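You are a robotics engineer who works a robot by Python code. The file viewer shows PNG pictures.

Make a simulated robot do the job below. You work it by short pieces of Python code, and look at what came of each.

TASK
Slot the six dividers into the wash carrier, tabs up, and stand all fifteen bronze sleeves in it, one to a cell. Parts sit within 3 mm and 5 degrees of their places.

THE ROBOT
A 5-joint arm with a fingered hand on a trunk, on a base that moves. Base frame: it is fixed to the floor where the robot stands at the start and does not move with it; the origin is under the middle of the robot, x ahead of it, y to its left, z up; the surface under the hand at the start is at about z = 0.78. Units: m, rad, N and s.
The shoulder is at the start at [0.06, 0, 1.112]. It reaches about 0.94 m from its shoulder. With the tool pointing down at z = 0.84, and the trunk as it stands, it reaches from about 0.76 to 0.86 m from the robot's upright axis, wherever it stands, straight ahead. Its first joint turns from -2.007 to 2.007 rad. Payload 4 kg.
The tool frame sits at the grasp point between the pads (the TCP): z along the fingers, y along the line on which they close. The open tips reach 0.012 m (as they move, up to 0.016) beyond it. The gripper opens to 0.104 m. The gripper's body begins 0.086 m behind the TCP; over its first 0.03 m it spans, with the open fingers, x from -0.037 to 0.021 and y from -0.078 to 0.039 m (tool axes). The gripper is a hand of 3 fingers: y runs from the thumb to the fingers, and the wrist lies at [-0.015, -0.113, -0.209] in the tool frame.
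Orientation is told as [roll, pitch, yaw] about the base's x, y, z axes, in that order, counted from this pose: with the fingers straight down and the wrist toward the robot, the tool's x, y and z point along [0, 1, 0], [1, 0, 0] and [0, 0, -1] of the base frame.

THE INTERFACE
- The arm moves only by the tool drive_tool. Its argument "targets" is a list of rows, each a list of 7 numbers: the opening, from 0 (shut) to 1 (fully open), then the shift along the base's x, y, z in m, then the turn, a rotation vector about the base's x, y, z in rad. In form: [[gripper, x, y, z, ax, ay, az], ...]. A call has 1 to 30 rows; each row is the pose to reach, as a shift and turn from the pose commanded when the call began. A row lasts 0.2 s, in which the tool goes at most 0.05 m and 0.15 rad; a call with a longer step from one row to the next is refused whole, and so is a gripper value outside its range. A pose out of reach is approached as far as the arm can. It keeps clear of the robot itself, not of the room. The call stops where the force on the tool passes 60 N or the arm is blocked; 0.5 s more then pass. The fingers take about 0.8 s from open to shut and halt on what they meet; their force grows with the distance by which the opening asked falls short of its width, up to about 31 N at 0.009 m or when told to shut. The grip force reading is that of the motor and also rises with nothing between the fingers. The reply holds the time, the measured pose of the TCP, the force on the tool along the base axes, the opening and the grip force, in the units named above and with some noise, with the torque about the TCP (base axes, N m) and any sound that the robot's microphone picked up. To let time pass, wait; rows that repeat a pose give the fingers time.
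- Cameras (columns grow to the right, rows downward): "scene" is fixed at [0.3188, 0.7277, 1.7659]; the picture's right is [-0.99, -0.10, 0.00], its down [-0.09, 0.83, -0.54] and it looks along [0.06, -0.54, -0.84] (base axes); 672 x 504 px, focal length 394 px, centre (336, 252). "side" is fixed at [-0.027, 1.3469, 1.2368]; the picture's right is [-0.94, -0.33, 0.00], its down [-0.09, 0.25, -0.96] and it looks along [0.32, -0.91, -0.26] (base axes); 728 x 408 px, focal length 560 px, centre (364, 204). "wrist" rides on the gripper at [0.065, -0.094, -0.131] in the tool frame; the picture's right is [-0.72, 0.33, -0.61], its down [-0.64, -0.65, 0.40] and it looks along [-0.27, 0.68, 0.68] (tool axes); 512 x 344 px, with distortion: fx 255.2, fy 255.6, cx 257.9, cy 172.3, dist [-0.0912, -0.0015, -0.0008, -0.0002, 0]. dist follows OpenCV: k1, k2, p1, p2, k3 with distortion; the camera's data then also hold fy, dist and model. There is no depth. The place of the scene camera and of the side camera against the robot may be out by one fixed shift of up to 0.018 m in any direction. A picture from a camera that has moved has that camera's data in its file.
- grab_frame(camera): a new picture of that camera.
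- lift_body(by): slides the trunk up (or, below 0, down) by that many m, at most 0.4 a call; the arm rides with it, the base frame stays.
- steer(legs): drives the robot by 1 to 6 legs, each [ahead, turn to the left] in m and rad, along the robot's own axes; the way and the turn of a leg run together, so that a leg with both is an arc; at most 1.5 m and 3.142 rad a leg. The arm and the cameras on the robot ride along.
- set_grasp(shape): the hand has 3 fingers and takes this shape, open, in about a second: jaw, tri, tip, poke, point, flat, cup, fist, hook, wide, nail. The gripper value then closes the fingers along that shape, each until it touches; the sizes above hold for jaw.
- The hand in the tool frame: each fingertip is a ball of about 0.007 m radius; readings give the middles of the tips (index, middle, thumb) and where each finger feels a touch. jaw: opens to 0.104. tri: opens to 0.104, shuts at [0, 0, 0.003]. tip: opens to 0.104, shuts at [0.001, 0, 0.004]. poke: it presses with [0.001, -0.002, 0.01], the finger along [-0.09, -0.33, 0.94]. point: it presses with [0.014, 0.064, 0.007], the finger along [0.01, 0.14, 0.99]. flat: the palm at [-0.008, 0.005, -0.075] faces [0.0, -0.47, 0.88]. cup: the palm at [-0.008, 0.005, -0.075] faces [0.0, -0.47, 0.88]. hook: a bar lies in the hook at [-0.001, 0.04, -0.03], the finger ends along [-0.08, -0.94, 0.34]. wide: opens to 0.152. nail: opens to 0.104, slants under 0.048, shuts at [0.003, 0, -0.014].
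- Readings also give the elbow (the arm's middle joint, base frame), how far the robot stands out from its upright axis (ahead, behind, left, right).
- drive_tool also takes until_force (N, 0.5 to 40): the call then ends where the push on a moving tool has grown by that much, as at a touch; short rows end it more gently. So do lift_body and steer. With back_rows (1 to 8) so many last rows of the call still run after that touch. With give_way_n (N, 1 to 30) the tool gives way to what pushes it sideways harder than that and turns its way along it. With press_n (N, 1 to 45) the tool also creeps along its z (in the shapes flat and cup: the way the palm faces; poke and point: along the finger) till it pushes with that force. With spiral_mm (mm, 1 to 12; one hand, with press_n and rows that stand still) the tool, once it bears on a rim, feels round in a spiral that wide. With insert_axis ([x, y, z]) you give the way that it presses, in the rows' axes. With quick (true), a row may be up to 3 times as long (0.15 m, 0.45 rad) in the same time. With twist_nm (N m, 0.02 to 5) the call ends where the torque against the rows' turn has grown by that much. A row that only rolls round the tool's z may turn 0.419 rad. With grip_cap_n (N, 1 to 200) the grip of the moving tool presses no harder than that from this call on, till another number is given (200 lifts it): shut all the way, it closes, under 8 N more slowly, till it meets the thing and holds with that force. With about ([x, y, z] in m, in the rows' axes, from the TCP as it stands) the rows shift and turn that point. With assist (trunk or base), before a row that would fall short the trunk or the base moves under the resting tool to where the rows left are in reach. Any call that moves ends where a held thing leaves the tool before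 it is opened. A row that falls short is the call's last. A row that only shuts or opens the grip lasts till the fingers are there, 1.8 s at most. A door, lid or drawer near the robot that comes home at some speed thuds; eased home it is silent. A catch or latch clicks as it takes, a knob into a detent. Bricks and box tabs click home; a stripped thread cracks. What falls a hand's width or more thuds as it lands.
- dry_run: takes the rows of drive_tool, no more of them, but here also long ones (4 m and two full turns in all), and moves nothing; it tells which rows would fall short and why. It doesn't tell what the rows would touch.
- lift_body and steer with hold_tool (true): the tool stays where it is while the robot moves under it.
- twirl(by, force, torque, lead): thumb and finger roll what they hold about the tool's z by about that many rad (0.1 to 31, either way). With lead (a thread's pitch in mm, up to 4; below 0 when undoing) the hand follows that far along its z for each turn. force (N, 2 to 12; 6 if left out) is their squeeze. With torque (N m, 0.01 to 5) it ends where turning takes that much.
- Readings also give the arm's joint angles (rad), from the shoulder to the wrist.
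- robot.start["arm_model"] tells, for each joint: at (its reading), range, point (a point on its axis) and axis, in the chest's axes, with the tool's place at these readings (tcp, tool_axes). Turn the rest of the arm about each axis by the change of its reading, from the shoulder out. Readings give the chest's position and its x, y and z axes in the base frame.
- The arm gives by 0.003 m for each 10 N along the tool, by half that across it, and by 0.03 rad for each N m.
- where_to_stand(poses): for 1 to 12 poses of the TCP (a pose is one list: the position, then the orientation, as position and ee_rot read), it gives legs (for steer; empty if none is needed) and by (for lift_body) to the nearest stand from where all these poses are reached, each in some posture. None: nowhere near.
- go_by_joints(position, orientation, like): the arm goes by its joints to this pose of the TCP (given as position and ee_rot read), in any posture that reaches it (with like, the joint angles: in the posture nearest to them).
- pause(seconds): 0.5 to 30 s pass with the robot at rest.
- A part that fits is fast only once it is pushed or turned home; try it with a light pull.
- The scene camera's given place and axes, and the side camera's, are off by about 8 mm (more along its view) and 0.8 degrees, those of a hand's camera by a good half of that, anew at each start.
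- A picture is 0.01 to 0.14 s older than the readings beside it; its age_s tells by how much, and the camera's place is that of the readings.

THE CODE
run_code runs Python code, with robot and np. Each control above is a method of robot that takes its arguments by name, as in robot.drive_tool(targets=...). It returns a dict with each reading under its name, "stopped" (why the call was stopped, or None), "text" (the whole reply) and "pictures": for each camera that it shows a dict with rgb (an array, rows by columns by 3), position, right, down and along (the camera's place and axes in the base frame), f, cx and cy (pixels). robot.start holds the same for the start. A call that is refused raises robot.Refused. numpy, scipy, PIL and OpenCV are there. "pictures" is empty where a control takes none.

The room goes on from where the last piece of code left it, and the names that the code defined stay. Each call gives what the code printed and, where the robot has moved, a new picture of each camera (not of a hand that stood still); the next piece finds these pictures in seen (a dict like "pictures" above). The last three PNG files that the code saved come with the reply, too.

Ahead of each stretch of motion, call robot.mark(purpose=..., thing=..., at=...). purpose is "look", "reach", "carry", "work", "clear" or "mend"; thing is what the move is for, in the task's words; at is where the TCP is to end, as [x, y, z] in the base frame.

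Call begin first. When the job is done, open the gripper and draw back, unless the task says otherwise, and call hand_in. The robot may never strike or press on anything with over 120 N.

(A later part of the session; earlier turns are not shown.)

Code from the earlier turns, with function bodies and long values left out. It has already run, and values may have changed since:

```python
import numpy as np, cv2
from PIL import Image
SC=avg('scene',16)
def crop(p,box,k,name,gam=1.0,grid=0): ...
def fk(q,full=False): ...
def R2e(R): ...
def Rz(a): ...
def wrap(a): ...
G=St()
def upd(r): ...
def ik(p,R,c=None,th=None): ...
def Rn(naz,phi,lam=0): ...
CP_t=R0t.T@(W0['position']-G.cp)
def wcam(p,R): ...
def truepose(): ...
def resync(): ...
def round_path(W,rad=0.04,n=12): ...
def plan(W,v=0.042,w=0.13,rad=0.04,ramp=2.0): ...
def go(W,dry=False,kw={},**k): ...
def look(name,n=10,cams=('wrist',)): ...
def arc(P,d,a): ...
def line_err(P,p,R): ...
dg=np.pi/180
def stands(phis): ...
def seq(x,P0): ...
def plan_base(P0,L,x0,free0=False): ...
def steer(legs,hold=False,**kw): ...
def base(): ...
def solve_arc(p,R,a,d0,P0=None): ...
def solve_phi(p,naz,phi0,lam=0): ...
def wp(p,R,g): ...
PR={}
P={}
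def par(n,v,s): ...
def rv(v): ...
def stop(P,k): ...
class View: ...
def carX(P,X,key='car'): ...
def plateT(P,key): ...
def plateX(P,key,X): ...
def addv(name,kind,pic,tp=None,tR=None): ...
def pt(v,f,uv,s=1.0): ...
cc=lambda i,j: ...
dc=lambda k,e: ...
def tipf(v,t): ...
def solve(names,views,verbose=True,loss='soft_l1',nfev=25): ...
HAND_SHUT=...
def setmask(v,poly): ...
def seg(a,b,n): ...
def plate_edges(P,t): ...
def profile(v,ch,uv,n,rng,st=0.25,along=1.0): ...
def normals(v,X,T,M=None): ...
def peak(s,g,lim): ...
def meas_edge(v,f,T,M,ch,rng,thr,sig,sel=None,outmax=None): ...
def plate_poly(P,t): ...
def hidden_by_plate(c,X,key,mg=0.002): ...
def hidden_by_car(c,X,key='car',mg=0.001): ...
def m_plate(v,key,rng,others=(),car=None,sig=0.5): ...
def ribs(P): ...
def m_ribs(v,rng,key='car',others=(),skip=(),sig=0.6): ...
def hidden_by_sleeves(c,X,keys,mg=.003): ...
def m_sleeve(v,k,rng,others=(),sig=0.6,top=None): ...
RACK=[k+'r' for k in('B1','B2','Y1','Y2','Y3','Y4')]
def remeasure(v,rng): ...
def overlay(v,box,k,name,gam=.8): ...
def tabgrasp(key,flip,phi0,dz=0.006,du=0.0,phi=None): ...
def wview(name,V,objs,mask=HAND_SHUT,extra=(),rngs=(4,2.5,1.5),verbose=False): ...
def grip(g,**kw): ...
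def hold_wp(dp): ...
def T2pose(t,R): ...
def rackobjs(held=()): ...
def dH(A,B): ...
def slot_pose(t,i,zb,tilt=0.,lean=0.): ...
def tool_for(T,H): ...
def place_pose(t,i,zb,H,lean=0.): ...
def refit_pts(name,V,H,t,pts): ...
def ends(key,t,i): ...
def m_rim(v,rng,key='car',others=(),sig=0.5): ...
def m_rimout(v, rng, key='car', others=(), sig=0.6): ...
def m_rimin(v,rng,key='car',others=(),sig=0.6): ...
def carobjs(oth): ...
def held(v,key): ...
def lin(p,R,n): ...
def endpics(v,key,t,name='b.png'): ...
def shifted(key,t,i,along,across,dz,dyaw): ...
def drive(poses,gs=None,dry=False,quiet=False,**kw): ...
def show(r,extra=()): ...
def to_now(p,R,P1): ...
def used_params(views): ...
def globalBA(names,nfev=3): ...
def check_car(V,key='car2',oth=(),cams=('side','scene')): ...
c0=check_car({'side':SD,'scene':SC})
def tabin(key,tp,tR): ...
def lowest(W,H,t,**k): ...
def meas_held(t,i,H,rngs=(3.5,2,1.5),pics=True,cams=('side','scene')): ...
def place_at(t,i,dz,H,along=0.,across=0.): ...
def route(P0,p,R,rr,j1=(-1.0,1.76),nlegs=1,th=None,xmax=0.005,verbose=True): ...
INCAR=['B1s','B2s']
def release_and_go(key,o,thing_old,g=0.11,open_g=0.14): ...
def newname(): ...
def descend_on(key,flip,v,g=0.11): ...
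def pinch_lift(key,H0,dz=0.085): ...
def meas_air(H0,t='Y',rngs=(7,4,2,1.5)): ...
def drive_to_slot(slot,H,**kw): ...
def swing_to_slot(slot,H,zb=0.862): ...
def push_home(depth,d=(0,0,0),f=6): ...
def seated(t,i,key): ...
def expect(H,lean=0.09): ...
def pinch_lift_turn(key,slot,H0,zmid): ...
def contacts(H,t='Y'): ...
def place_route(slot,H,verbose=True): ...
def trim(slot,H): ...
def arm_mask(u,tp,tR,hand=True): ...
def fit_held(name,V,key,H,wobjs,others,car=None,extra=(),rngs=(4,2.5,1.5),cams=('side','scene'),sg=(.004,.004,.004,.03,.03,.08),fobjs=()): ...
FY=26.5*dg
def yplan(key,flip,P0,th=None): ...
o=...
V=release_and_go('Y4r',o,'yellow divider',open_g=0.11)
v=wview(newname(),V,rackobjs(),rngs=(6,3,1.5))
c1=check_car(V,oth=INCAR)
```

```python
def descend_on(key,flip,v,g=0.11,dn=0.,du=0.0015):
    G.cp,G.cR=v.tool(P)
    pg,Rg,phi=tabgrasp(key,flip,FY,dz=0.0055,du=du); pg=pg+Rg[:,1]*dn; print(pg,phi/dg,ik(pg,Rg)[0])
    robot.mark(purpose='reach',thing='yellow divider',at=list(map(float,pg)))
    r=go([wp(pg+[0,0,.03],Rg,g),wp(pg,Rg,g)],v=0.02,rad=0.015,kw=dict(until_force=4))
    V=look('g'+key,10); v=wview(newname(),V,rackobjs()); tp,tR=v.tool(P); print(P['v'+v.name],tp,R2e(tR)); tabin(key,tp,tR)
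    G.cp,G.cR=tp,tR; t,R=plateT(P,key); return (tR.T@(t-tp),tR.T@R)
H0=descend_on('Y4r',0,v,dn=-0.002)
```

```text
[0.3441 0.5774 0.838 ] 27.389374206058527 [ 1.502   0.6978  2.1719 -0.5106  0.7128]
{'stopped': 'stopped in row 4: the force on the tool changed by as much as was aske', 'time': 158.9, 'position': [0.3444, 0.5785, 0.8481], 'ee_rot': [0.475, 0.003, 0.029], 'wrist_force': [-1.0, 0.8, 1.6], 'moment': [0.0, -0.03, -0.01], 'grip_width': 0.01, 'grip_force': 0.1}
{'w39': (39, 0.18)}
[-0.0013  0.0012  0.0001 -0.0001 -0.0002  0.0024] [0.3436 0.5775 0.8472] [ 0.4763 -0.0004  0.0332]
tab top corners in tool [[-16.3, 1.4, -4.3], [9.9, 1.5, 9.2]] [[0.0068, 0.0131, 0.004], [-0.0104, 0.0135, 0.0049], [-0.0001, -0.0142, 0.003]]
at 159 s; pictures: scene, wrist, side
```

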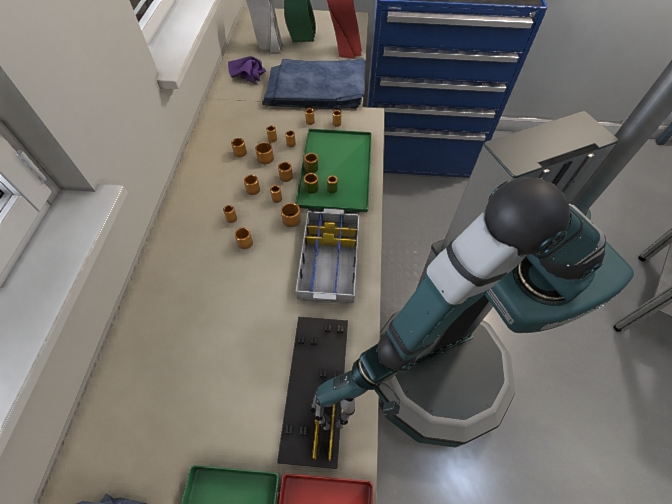

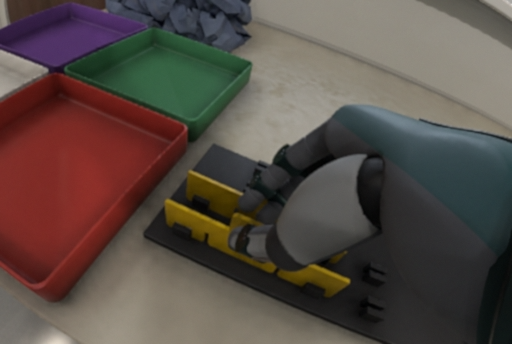

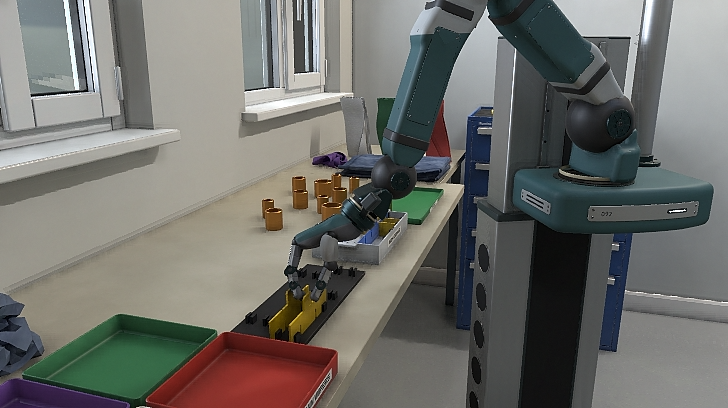

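```python
print(G.r.get('touch'),G.r['fingertips'])
V=look('t',10,('wrist','side','scene'))
crop(V['side'],(260,245,350,345),10,'a.png',gam=.7,grid=10); crop(V['wrist'],(150,130,370,320),5,'b.png',gam=.6,grid=20)
a=np.hstack([crop(SC,(275,310,365,475),6,None,gam=.7),crop(V['scene'],(275,310,365,475),6,None,gam=.7)]); Image.fromarray(a).save('c.png')
```

```text
[None, [-0.0147, 0.0349, -0.0056], None] [[0.0068, 0.0131, 0.004], [-0.0104, 0.0135, 0.0049], [-0.0001, -0.0142, 0.003]]
at 159 s; pictures: a.png, b.png, c.png
```

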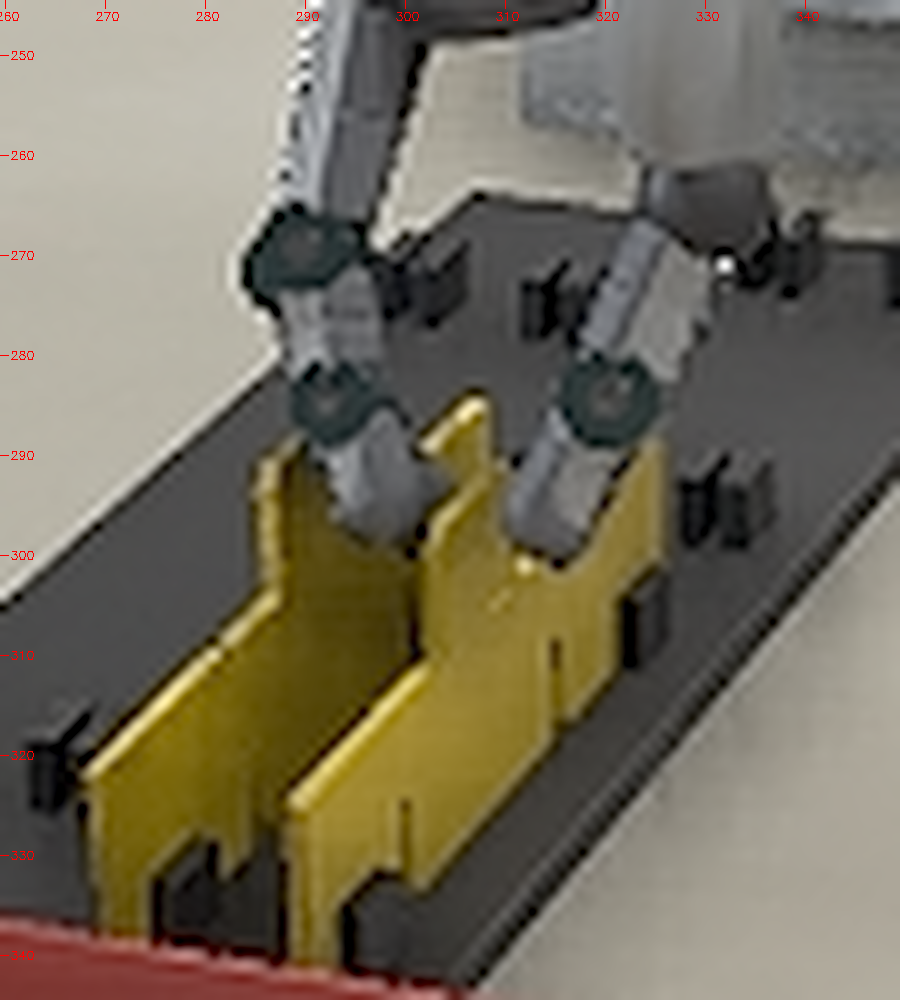

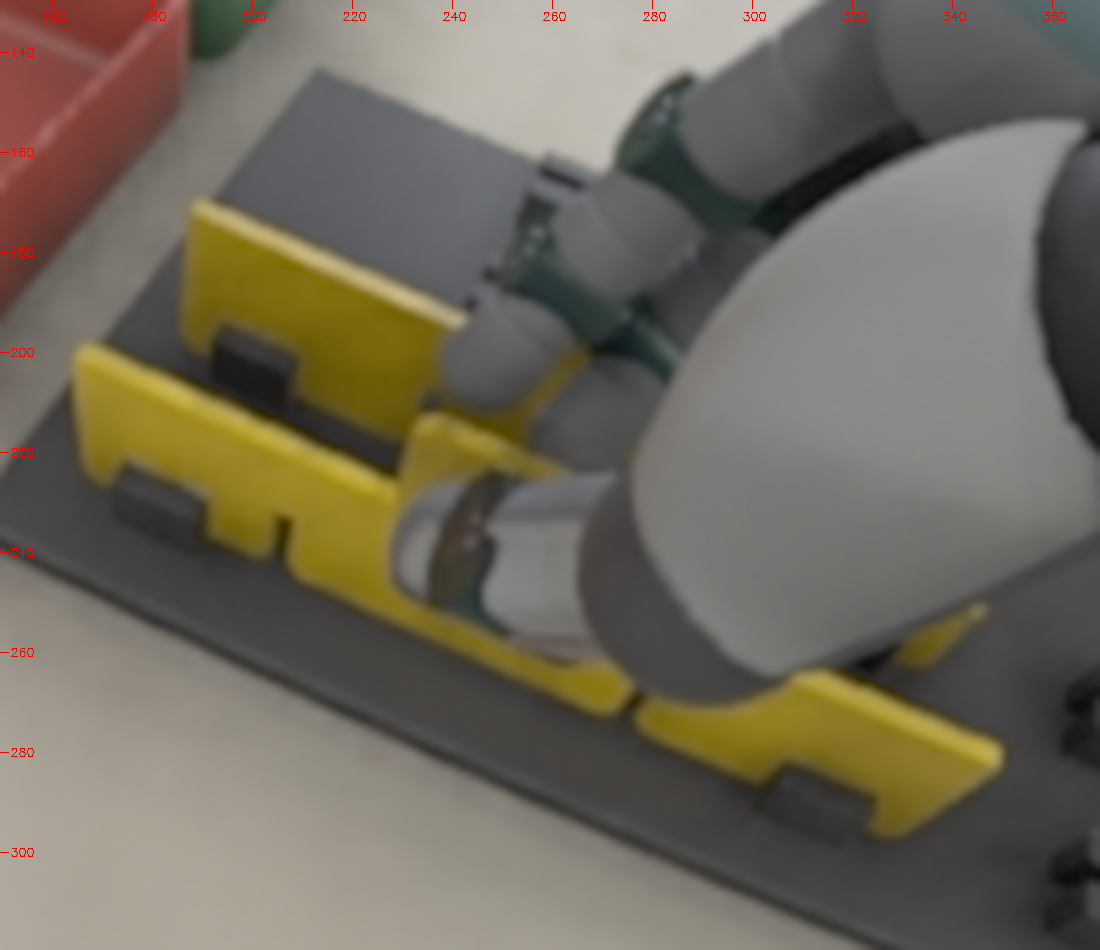

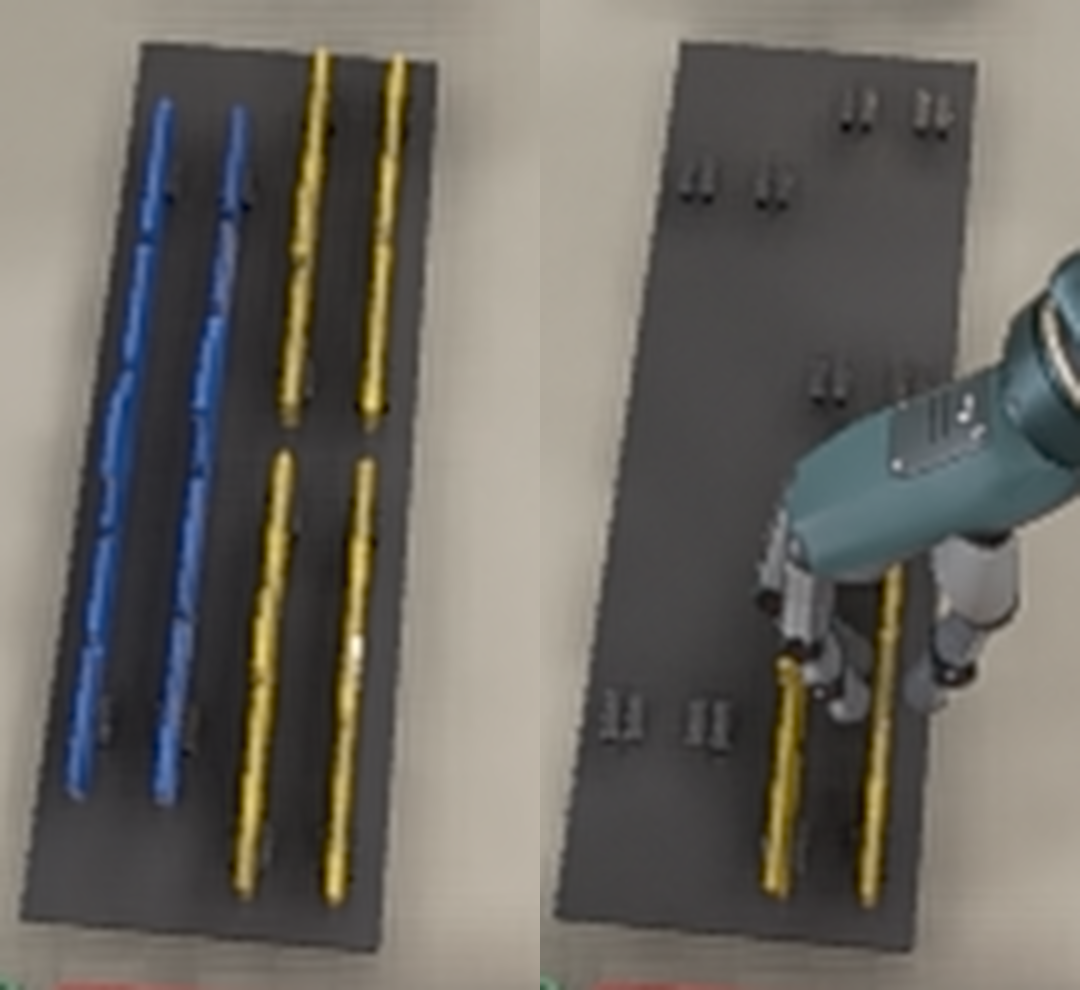

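```python
def tabgrasp(key,flip,phi0,dz=0.006,du=0.0,phi=None,lam=0.):
    t=key[0]; L,H,T,tc,tw,th=P[t]; X=plateX(P,key,[tc+du,0,H+th-dz])[0]
    naz=wrap(P[key][3]-np.pi/2)
    if np.cos(naz)<0: naz=wrap(naz+np.pi)
    if flip: naz=naz+np.pi
    fix=phi is not None
    if not fix: phi=phi0
    for i in range(3):
        R=Rn(naz,phi,lam); c=R@np.array([-0.0022,-0.0005,0.004]); p=X-c*[1,1,0]
        if not fix: phi=solve_phi(p,naz,phi,lam)
    return p,Rn(naz,phi,lam),phi
def refit_rack(V,rngs=(3,2,1.5),cams=('side','scene'),mask=HAND_SHUT):
    for k in RACK: PR[k]=(P[k].copy(),np.array([.003,.003,.0002,.02,.001,.04]))
    v=addv(newname(),'wrist',V['wrist'],V['tp'],V['tR']); setmask(v,mask); v.objs=rackobjs(); vs=[v]
    for c in cams:
        u=addv(v.name+c,c,V[c]); arm_mask(u,V['tp'],V['tR']); u.objs=rackobjs(); vs.append(u)
    old={k:P[k].copy() for k in RACK}
    for g in rngs:
        for u in vs: remeasure(u,g if u is v else min(g,2))
        solve(['v'+v.name]+RACK,vs,loss='cauchy',nfev=6,verbose=g==rngs[-1])
    for k in RACK: print(k,P[k],'change',P[k]-old[k])
    return v
v=refit_rack(V,rngs=(4,3,2,1.5)); G.cp,G.cR=v.tool(P)
LAM=-0.19; FY=26*dg
pg,Rg,_=tabgrasp('Y4r',0,0,dz=0.005,du=0.002,phi=FY,lam=LAM); print(pg,R2e(Rg),line_err(base(),pg,Rg))
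d,P1=solve_arc(pg,Rg,0,0.05); print(ik(pg,Rg,np.r_[P1[:2],1.112],P1[2]))
t,R=plateT(P,'Y4r'); He=(Rg.T@(t-pg),Rg.T@R)
pp,Rp=tool_for(slot_pose('Y',2,0.83),He); route(P1,pp,Rp,(0.4,0.615),j1=(-1,1.82),xmax=0.055)
```

```text
{'w40': (43, 0.25), 'w40side': (42, 0.26), 'w40scene': (53, 0.46)}
Y3r [ 0.3797  0.5715  0.     -1.5402 -0.0001 -0.0508] change [ 0.002   0.0008 -0.      0.0007 -0.0001 -0.0562]
Y4r [ 0.3468  0.5706 -0.0002  1.5967  0.      0.0043] change [ 0.001   0.0007 -0.     -0.0028  0.0001  0.0119]
[0.3464 0.5788 0.8385] [ 0.4538 -0.19    0.0259] (np.float64(-0.05786583059525477), np.float64(0.35609052122346047), np.float64(1.4434202627403199))
arc 0.0579 0 -> [-0.0816  0.2558] 119.3 err,r,J1 [-0.      0.3534  1.6066] mid x -0.067
(array([ 1.6066,  0.7374,  2.2317, -0.7657,  0.5631]), np.float64(0.37222718446219133), np.float64(-7.677651586028769e-12))
legs [[0.512, -1.458]] -> [0.0196 0.7121] 35.7 [-0.      0.5136  1.7165] cost 0.673
at 159 s; pictures: none, as the robot has not moved
```

```python
ph,Rh=to_now(pg+[0,0,0.036],Rg,P1); print(ph-G.cp)
robot.mark(purpose='mend',thing='yellow divider',at=list(map(float,pg+[0,0,0.036])))
r=go([hold_wp([0,0,0.026]),wp(ph,Rh,0.09)],v=0.025,w=0.1,rad=0.008)
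r=steer([[d,0]])
V=look('t',10,('wrist','side','scene')); v=refit_rack(V,rngs=(4,3,2,1.5)); G.cp,G.cR=v.tool(P); print(G.cp,R2e(G.cR),G.r['fingertips'])
overlay(v,(100,100,420,344),3,'a.png')
```

```text
[ 0.0298 -0.0498  0.0272]
{'stopped': None, 'time': 160.4, 'position': [0.3727, 0.5296, 0.8739], 'ee_rot': [0.459, -0.189, 0.022], 'wrist_force': [0.2, -0.2, 0.4], 'moment': [0.0, 0.03, -0.02], 'grip_width': 0.0099, 'grip_force': 0.1}
{'stopped': None, 'time': 161.8, 'position': [0.3456, 0.5815, 0.8739], 'ee_rot': [0.459, -0.189, 0.022], 'wrist_force': [-0.5, 0.0, 1.2], 'moment': [-0.01, 0.0, 0.0], 'grip_width': 0.0099, 'grip_force': 0.1, 'robot x, y, heading': [-0.0803, 0.2575, 2.086], 'chest position': [-0.0819, 0.2571, 1.1119], 'joint angles': [1.606, 0.628, 0.0, 2.264, 0.0, -0.689, 0.569]}
planned [-0.0814  0.2556  2.0815] got [-0.0819  0.2571  1.1119] 2.0817313654879324
{'w41': (64, 0.2), 'w41side': (59, 0.28), 'w41scene': (53, 0.4)}
Y3r [ 0.3789  0.5716  0.     -1.546  -0.0001 -0.0029] change [-0.0008  0.0001 -0.     -0.0058  0.      0.0479]
Y4r [ 0.3467  0.5707 -0.0001  1.5983 -0.0001  0.009 ] change [-0.0001  0.0001  0.0001  0.0016 -0.0001  0.0047]
[0.3455 0.5814 0.8728] [ 0.4601 -0.1895  0.0257] [[0.0061, 0.0119, 0.0043], [-0.0114, 0.0123, 0.0043], [0.0002, -0.0135, 0.0032]]
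at 162 s; pictures: scene, wrist, side, a.png
```

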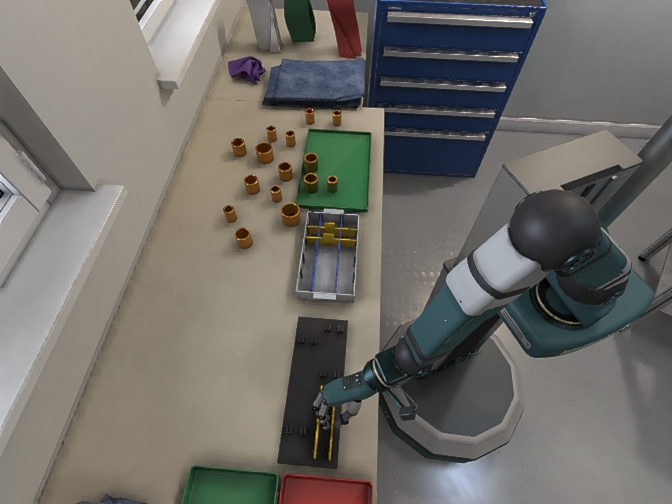

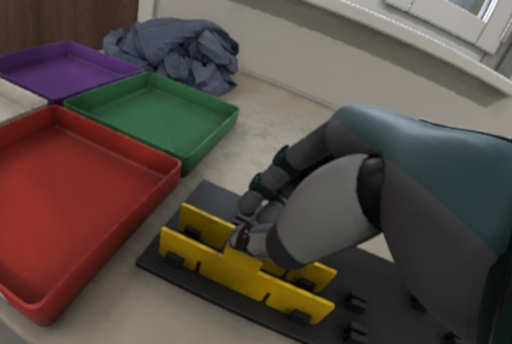

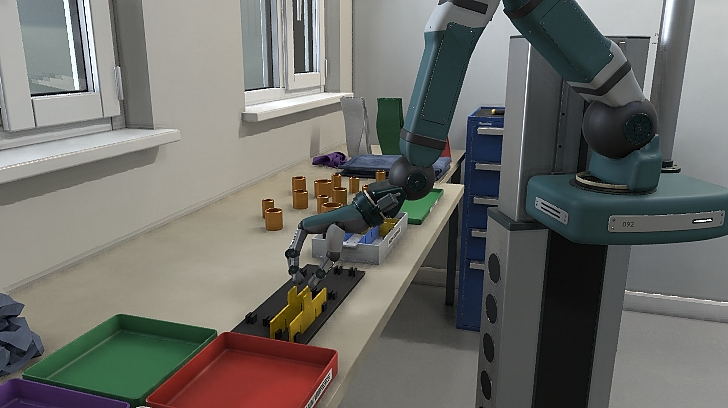

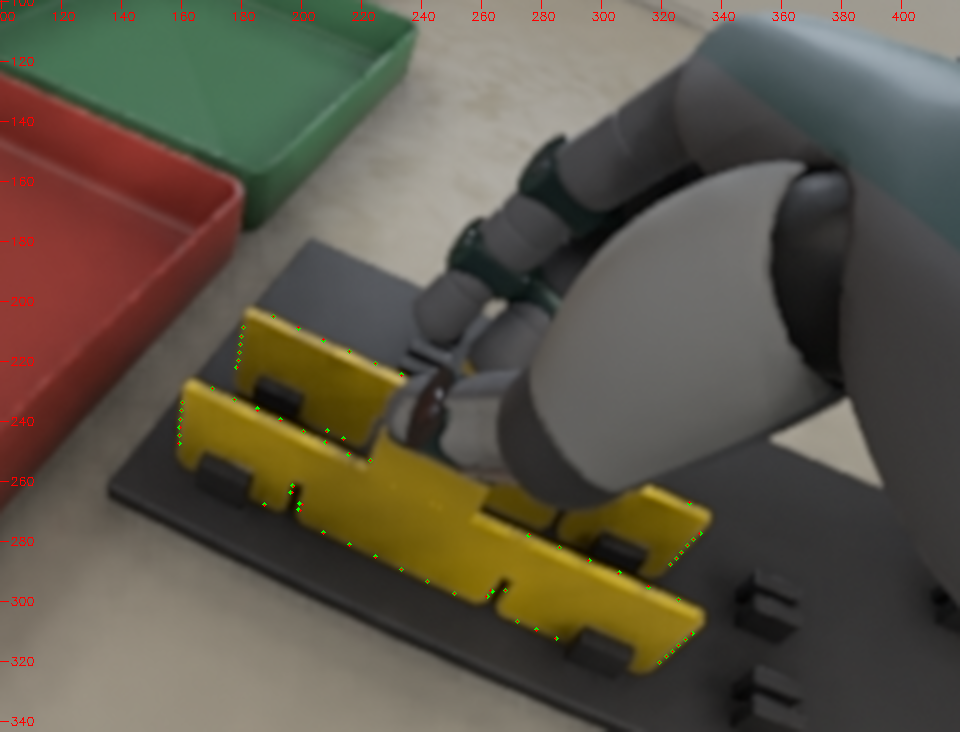

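```python
def descend_on(key,flip,v,g=0.09,dn=0.,du=0.0015,dz=0.0062):
    G.cp,G.cR=v.tool(P)
    pg,Rg,phi=tabgrasp(key,flip,FY,dz=dz,du=du,lam=LAM); n=Rg[:,1]*[1,1,0]; pg=pg+n*dn; print(pg,phi/dg,ik(pg,Rg)[0])
    robot.mark(purpose='reach',thing='yellow divider',at=list(map(float,pg)))
    r=go([wp(pg+[0,0,.022],Rg,g),wp(pg,Rg,g)],v=0.012,rad=0.01,kw=dict(until_force=3.5)); print(r.get('touch'))
    V=look('g'+key,10); v=wview(newname(),V,rackobjs()); tp,tR=v.tool(P); print(P['v'+v.name],tp,R2e(tR)); tabin(key,tp,tR)
    G.cp,G.cR=tp,tR; t,R=plateT(P,key); return (tR.T@(t-tp),tR.T@R)
H0=descend_on('Y4r',0,v,dn=-0.0018)
```

```text
[0.3448 0.5783 0.8374] 25.689507298582786 [ 1.6076  0.7375  2.2362 -0.7681  0.5584]
{'stopped': None, 'time': 164.5, 'position': [0.3447, 0.5781, 0.8389], 'ee_rot': [0.453, -0.19, 0.024], 'wrist_force': [-1.1, -0.7, -0.1], 'moment': [0.03, -0.02, -0.02], 'grip_width': 0.009, 'grip_force': 0.1}
[None, [-0.0129, 0.0347, -0.0076], None]
{'w42': (42, 0.49)}
[ 0.0007  0.0025 -0.0011 -0.0001 -0.0003  0.0014] [0.3453 0.578  0.8385] [ 0.4503 -0.1906  0.0267]
tab top corners in tool [[-12.5, 2.6, -11.2], [14.1, 2.6, 1.7]] [[0.0061, 0.0119, 0.0043], [-0.0111, 0.0107, 0.0042], [0.0002, -0.0135, 0.0032]]
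at 165 s; pictures: scene, wrist, side
```

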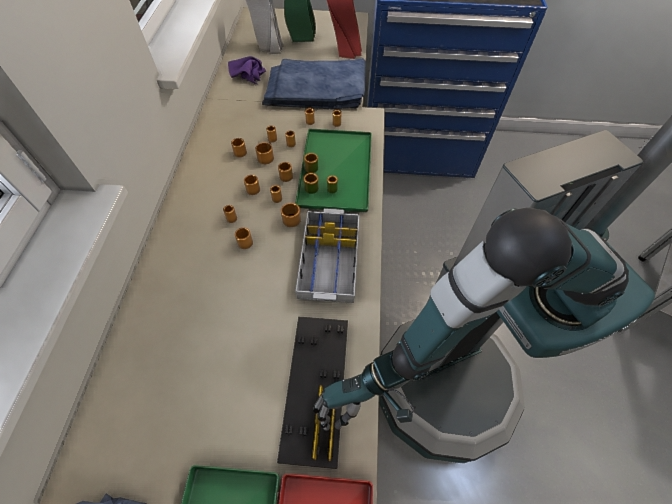

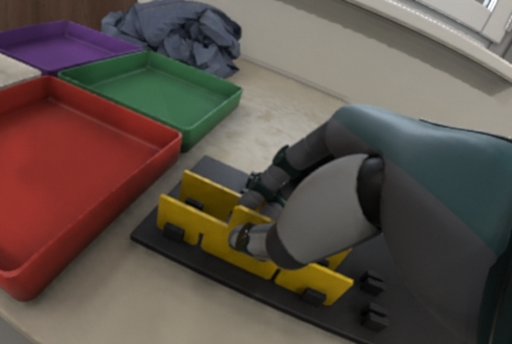

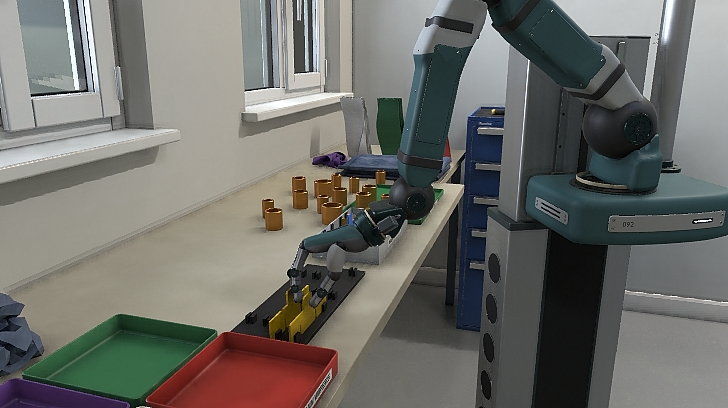

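```python
def pinch_lift(key,H0,dz=0.085,cap=200):
    r=grip(0.0,grip_cap_n=cap); RACK.remove(key)
    robot.mark(purpose='carry',thing='yellow divider',at=list(map(float,G.cp+[0,0,dz])))
    r=drive([(G.cp+[0,0,z],G.cR) for z in (0.005,0.014,0.032,0.058,dz-0.008,dz)]); print(r['fingertips'])
pinch_lift('Y4r',H0); H1=meas_air(H0); contacts(H1)
pp,Rp,l2,P2=place_route(2,H1)
```

```text
{'stopped': None, 'time': 165.4, 'position': [0.3442, 0.5788, 0.8391], 'ee_rot': [0.453, -0.188, 0.024], 'wrist_force': [0.1, -0.9, 0.2], 'moment': [-0.01, 0.02, -0.01], 'grip_width': 0.0, 'grip_force': 31.0, 'fingertips': [[0.0067, 0.007, 0.0038], [-0.0108, 0.0058, 0.0021], [-0.0002, -0.0053, 0.0025]]}
{'mean force': [-0.72, -0.07, 0.23], 'touch': [[0.0079, 0.0034, 0.003], [-0.0104, 0.0024, 0.003], [-0.0006, -0.0008, 0.003]]}
{'stopped': None, 'time': 167.0, 'position': [0.3459, 0.5785, 0.9239], 'ee_rot': [0.453, -0.188, 0.024], 'wrist_force': [0.2, 0.1, 0.5], 'moment': [0.0, 0.01, 0.02], 'grip_width': 0.0, 'grip_force': 31.3}
[[0.0055, 0.0064, 0.0038], [-0.0139, 0.0051, 0.0033], [-0.0002, -0.0053, 0.0025]]
{'w43': (28, 0.06)}
{'w43': (65, 0.17), 'w43side': (34, 0.12), 'w43scene': (21, 0.19)}
Yaw43 [ 0.3467  0.5702  0.8714  1.593  -0.0108  0.0173] sd [0.0002 0.0002 0.0003 0.0023 0.0036 0.0077] view [ 0.0001  0.0016 -0.0006  0.0002 -0.0009  0.0008]
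in-hand change [-0.5243 -0.1361 -2.0041] mm [0.0045 0.009  0.0092]
touch: from tab centre, off plane, below top (mm) [[10.8, -0.7, 5.8], [-8.0, -1.3, 14.5], [4.0, 2.8, 10.8]]
legs [[0.53, -1.445]] -> [0.02   0.7313] 36.4 [-0.      0.5297  1.7393] cost 0.685
at 167 s; pictures: scene, wrist, side, a.png
```

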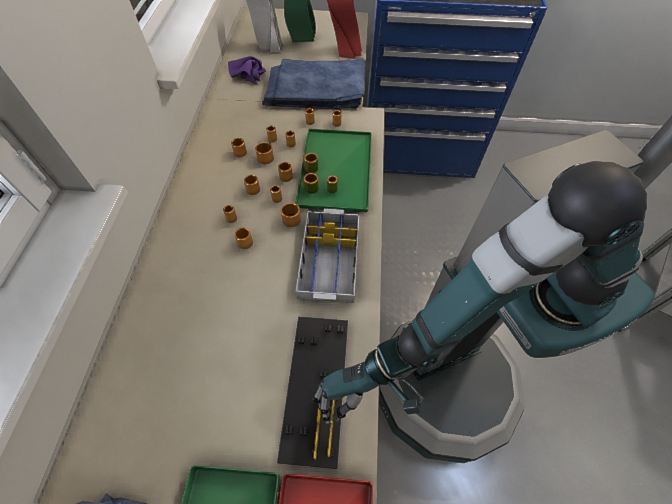

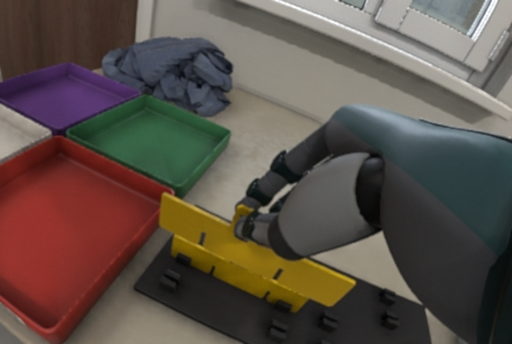

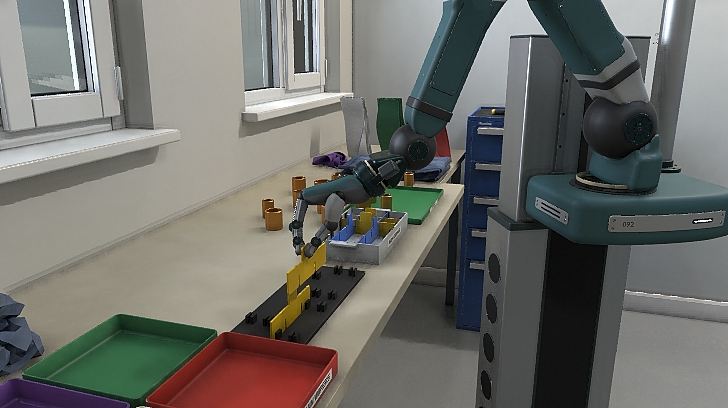

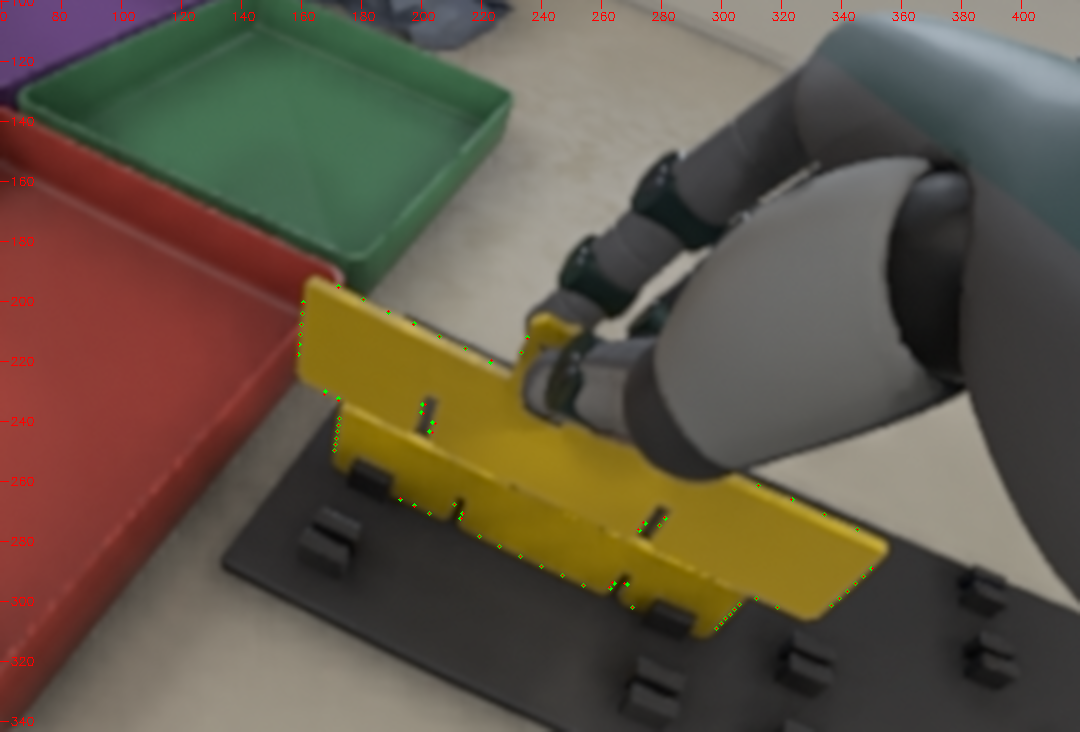

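```python
robot.mark(purpose='carry',thing='yellow divider',at=list(map(float,pp)))
r=steer(l2); print(r['fingertips'])
H2=meas_air(H1)
pp,Rp=tool_for(slot_pose('Y',2,0.83),H2); print(line_err(base(),pp,Rp),place_pose('Y',2,0.83,H2)[2])
```

```text
{'stopped': None, 'time': 171.4, 'position': [0.392, 0.3468, 0.9226], 'ee_rot': [0.451, -0.189, -1.422], 'wrist_force': [0.7, 0.2, -0.6], 'moment': [-0.05, 0.04, -0.02], 'grip_width': 0.0, 'grip_force': 30.6, 'robot x, y, heading': [0.0191, 0.7347, 0.63], 'chest position': [0.0187, 0.7319, 1.1122], 'joint angles': [1.607, 0.476, 0.0, 2.29, 0.0, -0.562, 0.562]}
planned [0.02   0.7313 0.636 ] got [0.0187 0.7319 1.1122] 0.6332810558182145
[[0.0047, 0.0055, 0.0028], [-0.0077, 0.0068, 0.0035], [-0.002, -0.005, 0.002]]
{'w44': (111, 0.5)}
{'w44': (157, 0.36), 'w44scene': (21, 0.27)}
Yaw44 [ 0.3852  0.3396  0.8712  0.2369 -0.0055 -0.0971] sd [0.0003 0.0005 0.0007 0.0071 0.0093 0.0054] view [-0.0004  0.0016 -0.0001  0.0008 -0.0003 -0.0003]
in-hand change [0.1668 6.6929 3.0093] mm [-0.0653  0.0157 -0.1292]
(np.float64(-0.03563605951224197), np.float64(0.5440694162591884), np.float64(1.7231602032015445)) -0.05617030350986555
at 171 s; pictures: scene, wrist, side, a.png
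```

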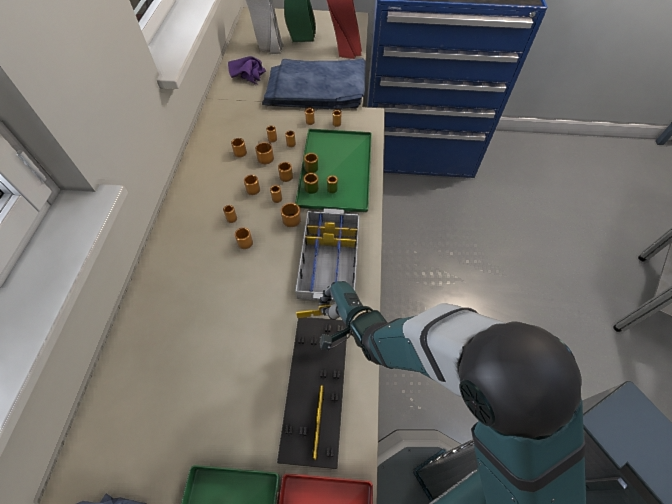

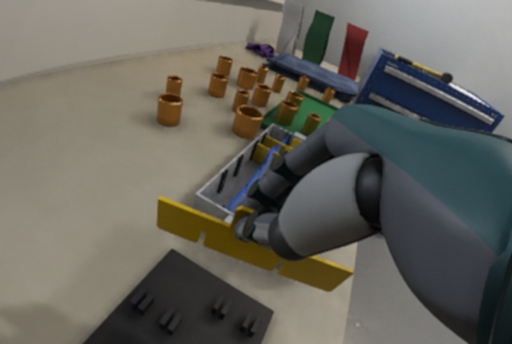

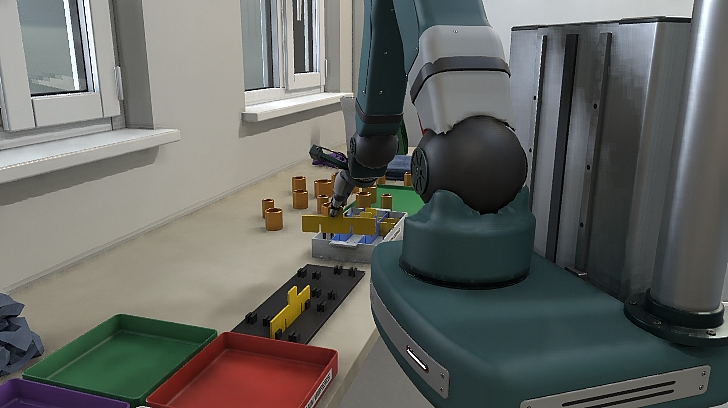

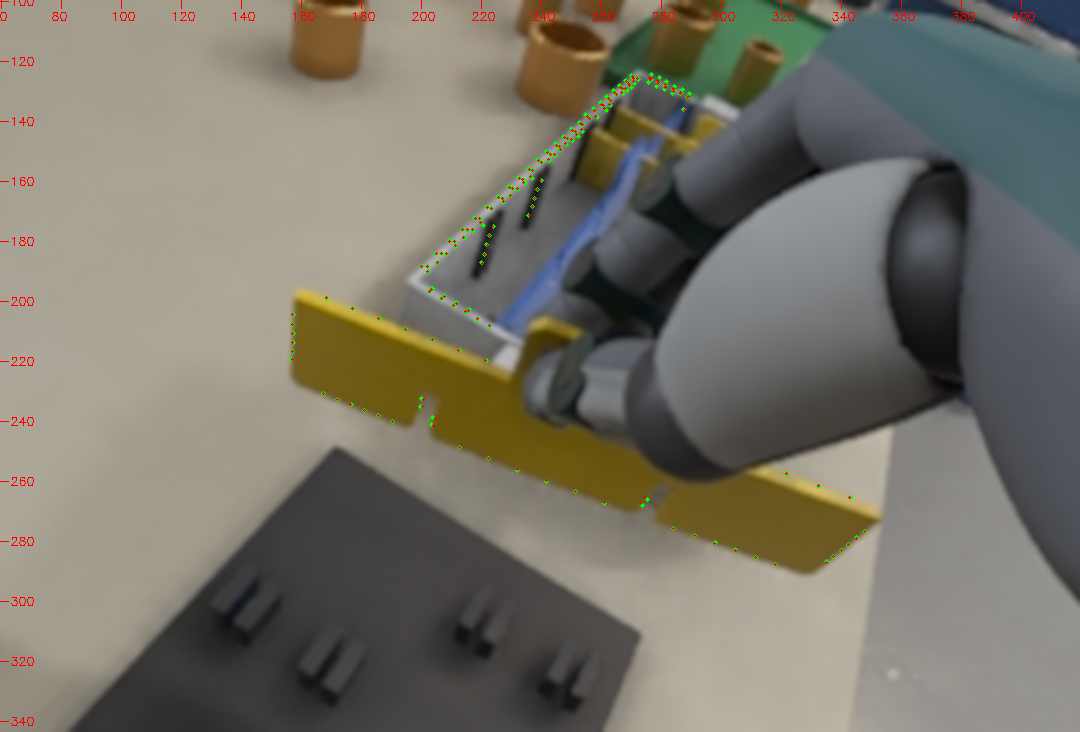

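```python
r=swing_to_slot(2,H2); print(r['fingertips'])
H3,E=meas_held('Y',2,H2,rngs=(6,3,1.5)); contacts(H3)
pp,Rp=tool_for(slot_pose('Y',2,0.83),H3); print(line_err(base(),pp,Rp),place_pose('Y',2,0.83,H3)[2])
```

```text
arc 0.0365 0 -> [0.0481 0.7535] 36.3 err,r,J1 [-0.      0.5508  1.7887] mid x 0.033
lowest 0.8619995256854538
{'stopped': None, 'time': 174.0, 'position': [0.3842, 0.1262, 0.9176], 'ee_rot': [0.437, -0.091, -1.629], 'wrist_force': [-0.3, 0.8, -0.2], 'moment': [0.02, 0.04, -0.01], 'grip_width': 0.0, 'grip_force': 30.8}
[[0.0058, 0.0045, 0.0029], [-0.0121, 0.0065, 0.0043], [0.0, -0.0067, 0.002]]
{'w45': (112, 0.21)}
{'w45': (151, 0.27), 'w45scene': (7, 0.54)}
Yh45 [ 0.3759  0.1247  0.8662  0.0286 -0.0283 -0.0132] sd [0.0002 0.0004 0.0005 0.0068 0.0108 0.0069] view [-0.0003 -0.0003  0.0004  0.0001  0.0005 -0.0011]
in-hand change [-0.3363 -0.7344 -2.2392] mm [-0.0118  0.0309 -0.0029]
ends vs guide (along, across, over rim) mm [[-30.6, -21.4, 39.3], [-30.6, -21.6, 43.5]] lean -0.013
touch: from tab centre, off plane, below top (mm) [[11.0, -1.8, 7.3], [-4.6, -1.4, 14.4], [6.3, 0.9, 9.2]]
(np.float64(-0.05281415036884962), np.float64(0.5512668166783797), np.float64(1.7133467704650682)) -0.07985979970487143
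at 174 s; pictures: scene, wrist, side, a.png, b.png
```

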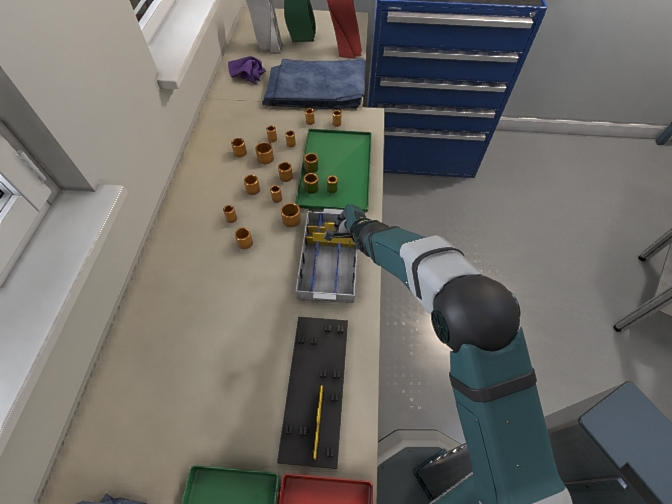

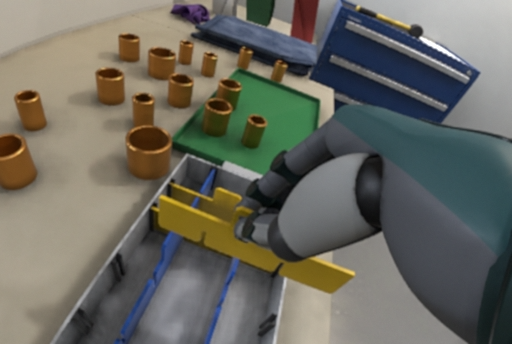

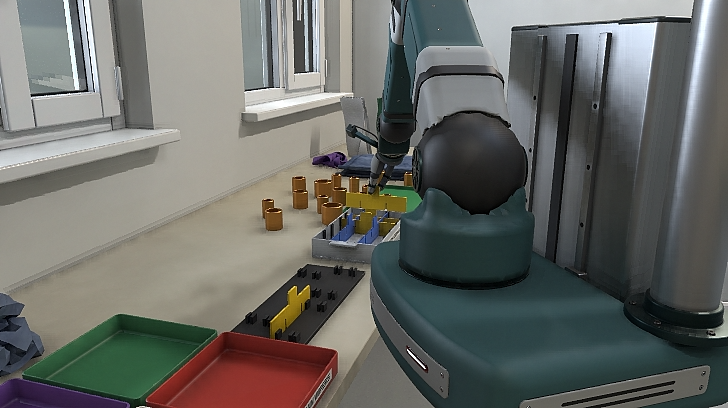

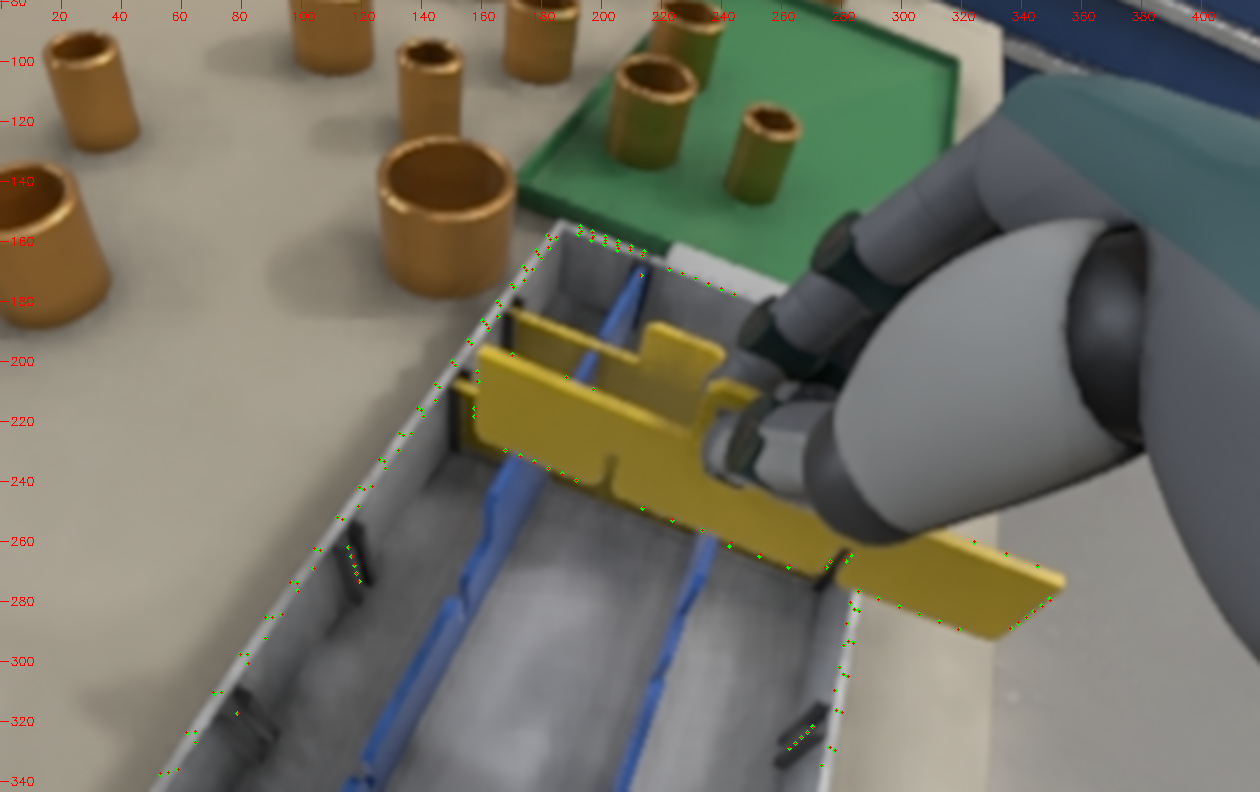

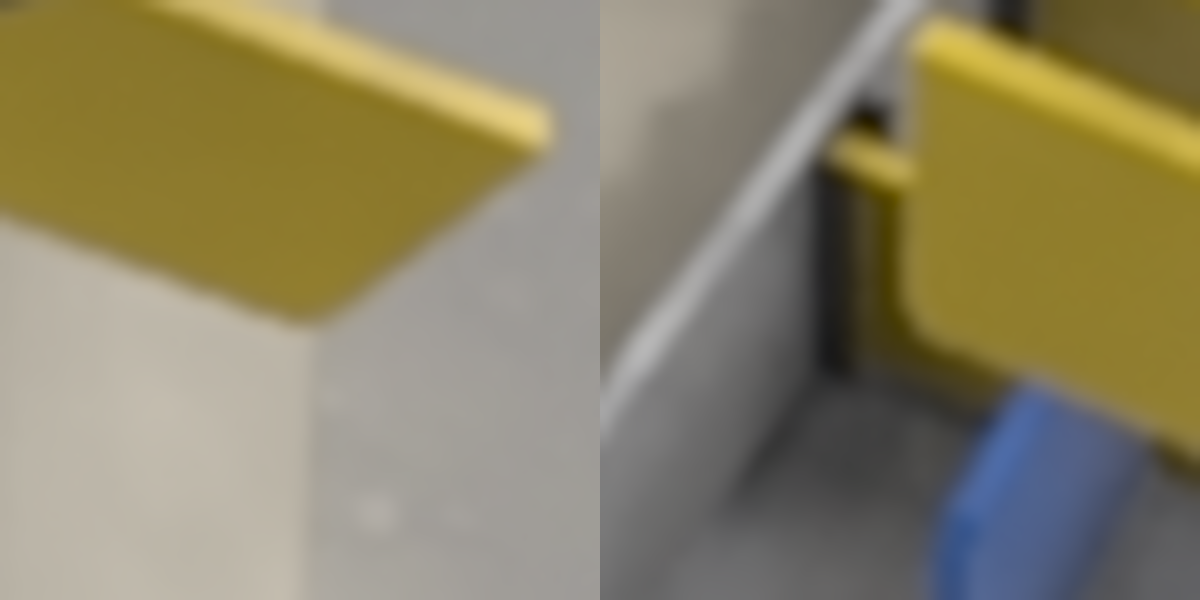

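```python
_am=arm_mask
def arm_mask(u,tp,tR,hand=True):
    c=G.c; M=Rz(G.th); _,_,pts=fk(G.q,True); pts=[c+M@p for p in pts]; T=lambda x:tp+tR@np.array(x)
    caps=[(pts[0],pts[1],.068),(pts[1],pts[2],.058),(pts[2],pts[3],.048),(pts[3],T([-.01,-.04,-.12]),.036),(T([-.01,-.04,-.12]),T([-.005,.04,-.07]),.026),(T([0,-.07,-.15]),T(CP_t),.006),(T(CP_t),T(CP_t+[0,0,-.005]),.016)]
    if hand:
        f=np.array(G.r['fingertips']); caps+=[(T(f[2]),T([0,-.035+(f[2][1]+.007)*.4,-.06]),.009),(T([0,-.03,-.05]),T([0,-.03,-.09]),.016)]+[(T(f[i]),T([f[i][0]*1.4,.033+(f[i][1]-.007)*.55,-.04]),.009) for i in(0,1)]+[(T([f[i][0]*1.4,.033+(f[i][1]-.007)*.55,-.04]),T([f[i][0]*1.4,.04,-.08]),.01) for i in(0,1)]
    u.mask[:]=0; cam=u.cam(P)
    for a,b,r_ in caps:
        for X in seg(a,b,12).tolist()+[a,b]:
            X=np.array(X); dd=(X-cam[0])@cam[1][2]
            if dd>.05: uv=u.proj(P,X)[0]; cv2.circle(u.mask,(int(round(uv[0])),int(round(uv[1]))),int(r_/dd*u.pic['f']+1),1,-1)
    B=np.array([[x,y,z] for x in(-.11,.135) for y in(-.09,.21) for z in(-.19,-.115)])@M.T+c
    if (((B-cam[0])@cam[1][2])>.05).all(): cv2.fillConvexPoly(u.mask,cv2.convexHull(u.proj(P,B).astype(np.int32)),1)
H3,E=meas_held('Y',2,H3)
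overlay(G.vs[1],(320,165,430,245),10,'c.png')
pp,Rp=tool_for(slot_pose('Y',2,0.83),H3); print(line_err(base(),pp,Rp),place_pose('Y',2,0.83,H3)[2])
```

```text
{'w46': (112, 0.21)}
{'w46': (149, 0.27), 'w46side': (22, 0.52), 'w46scene': (15, 0.24)}
Yh46 [ 0.376   0.1244  0.8655  0.0158 -0.0067 -0.0088] sd [0.0002 0.0003 0.0003 0.0047 0.0067 0.007 ] view [-0.0003 -0.0003  0.0004 -0.0001  0.0005 -0.0012]
in-hand change [-0.2121  0.2781  0.6349] mm [-0.0019 -0.023   0.0107]
ends vs guide (along, across, over rim) mm [[-30.5, -20.7, 40.2], [-30.6, -22.8, 41.2]] lean -0.009
(np.float64(-0.030539368381646392), np.float64(0.548047765753454), np.float64(1.7239420414620543)) -0.04697687409335035
at 174 s; pictures: a.png, b.png, c.png
```

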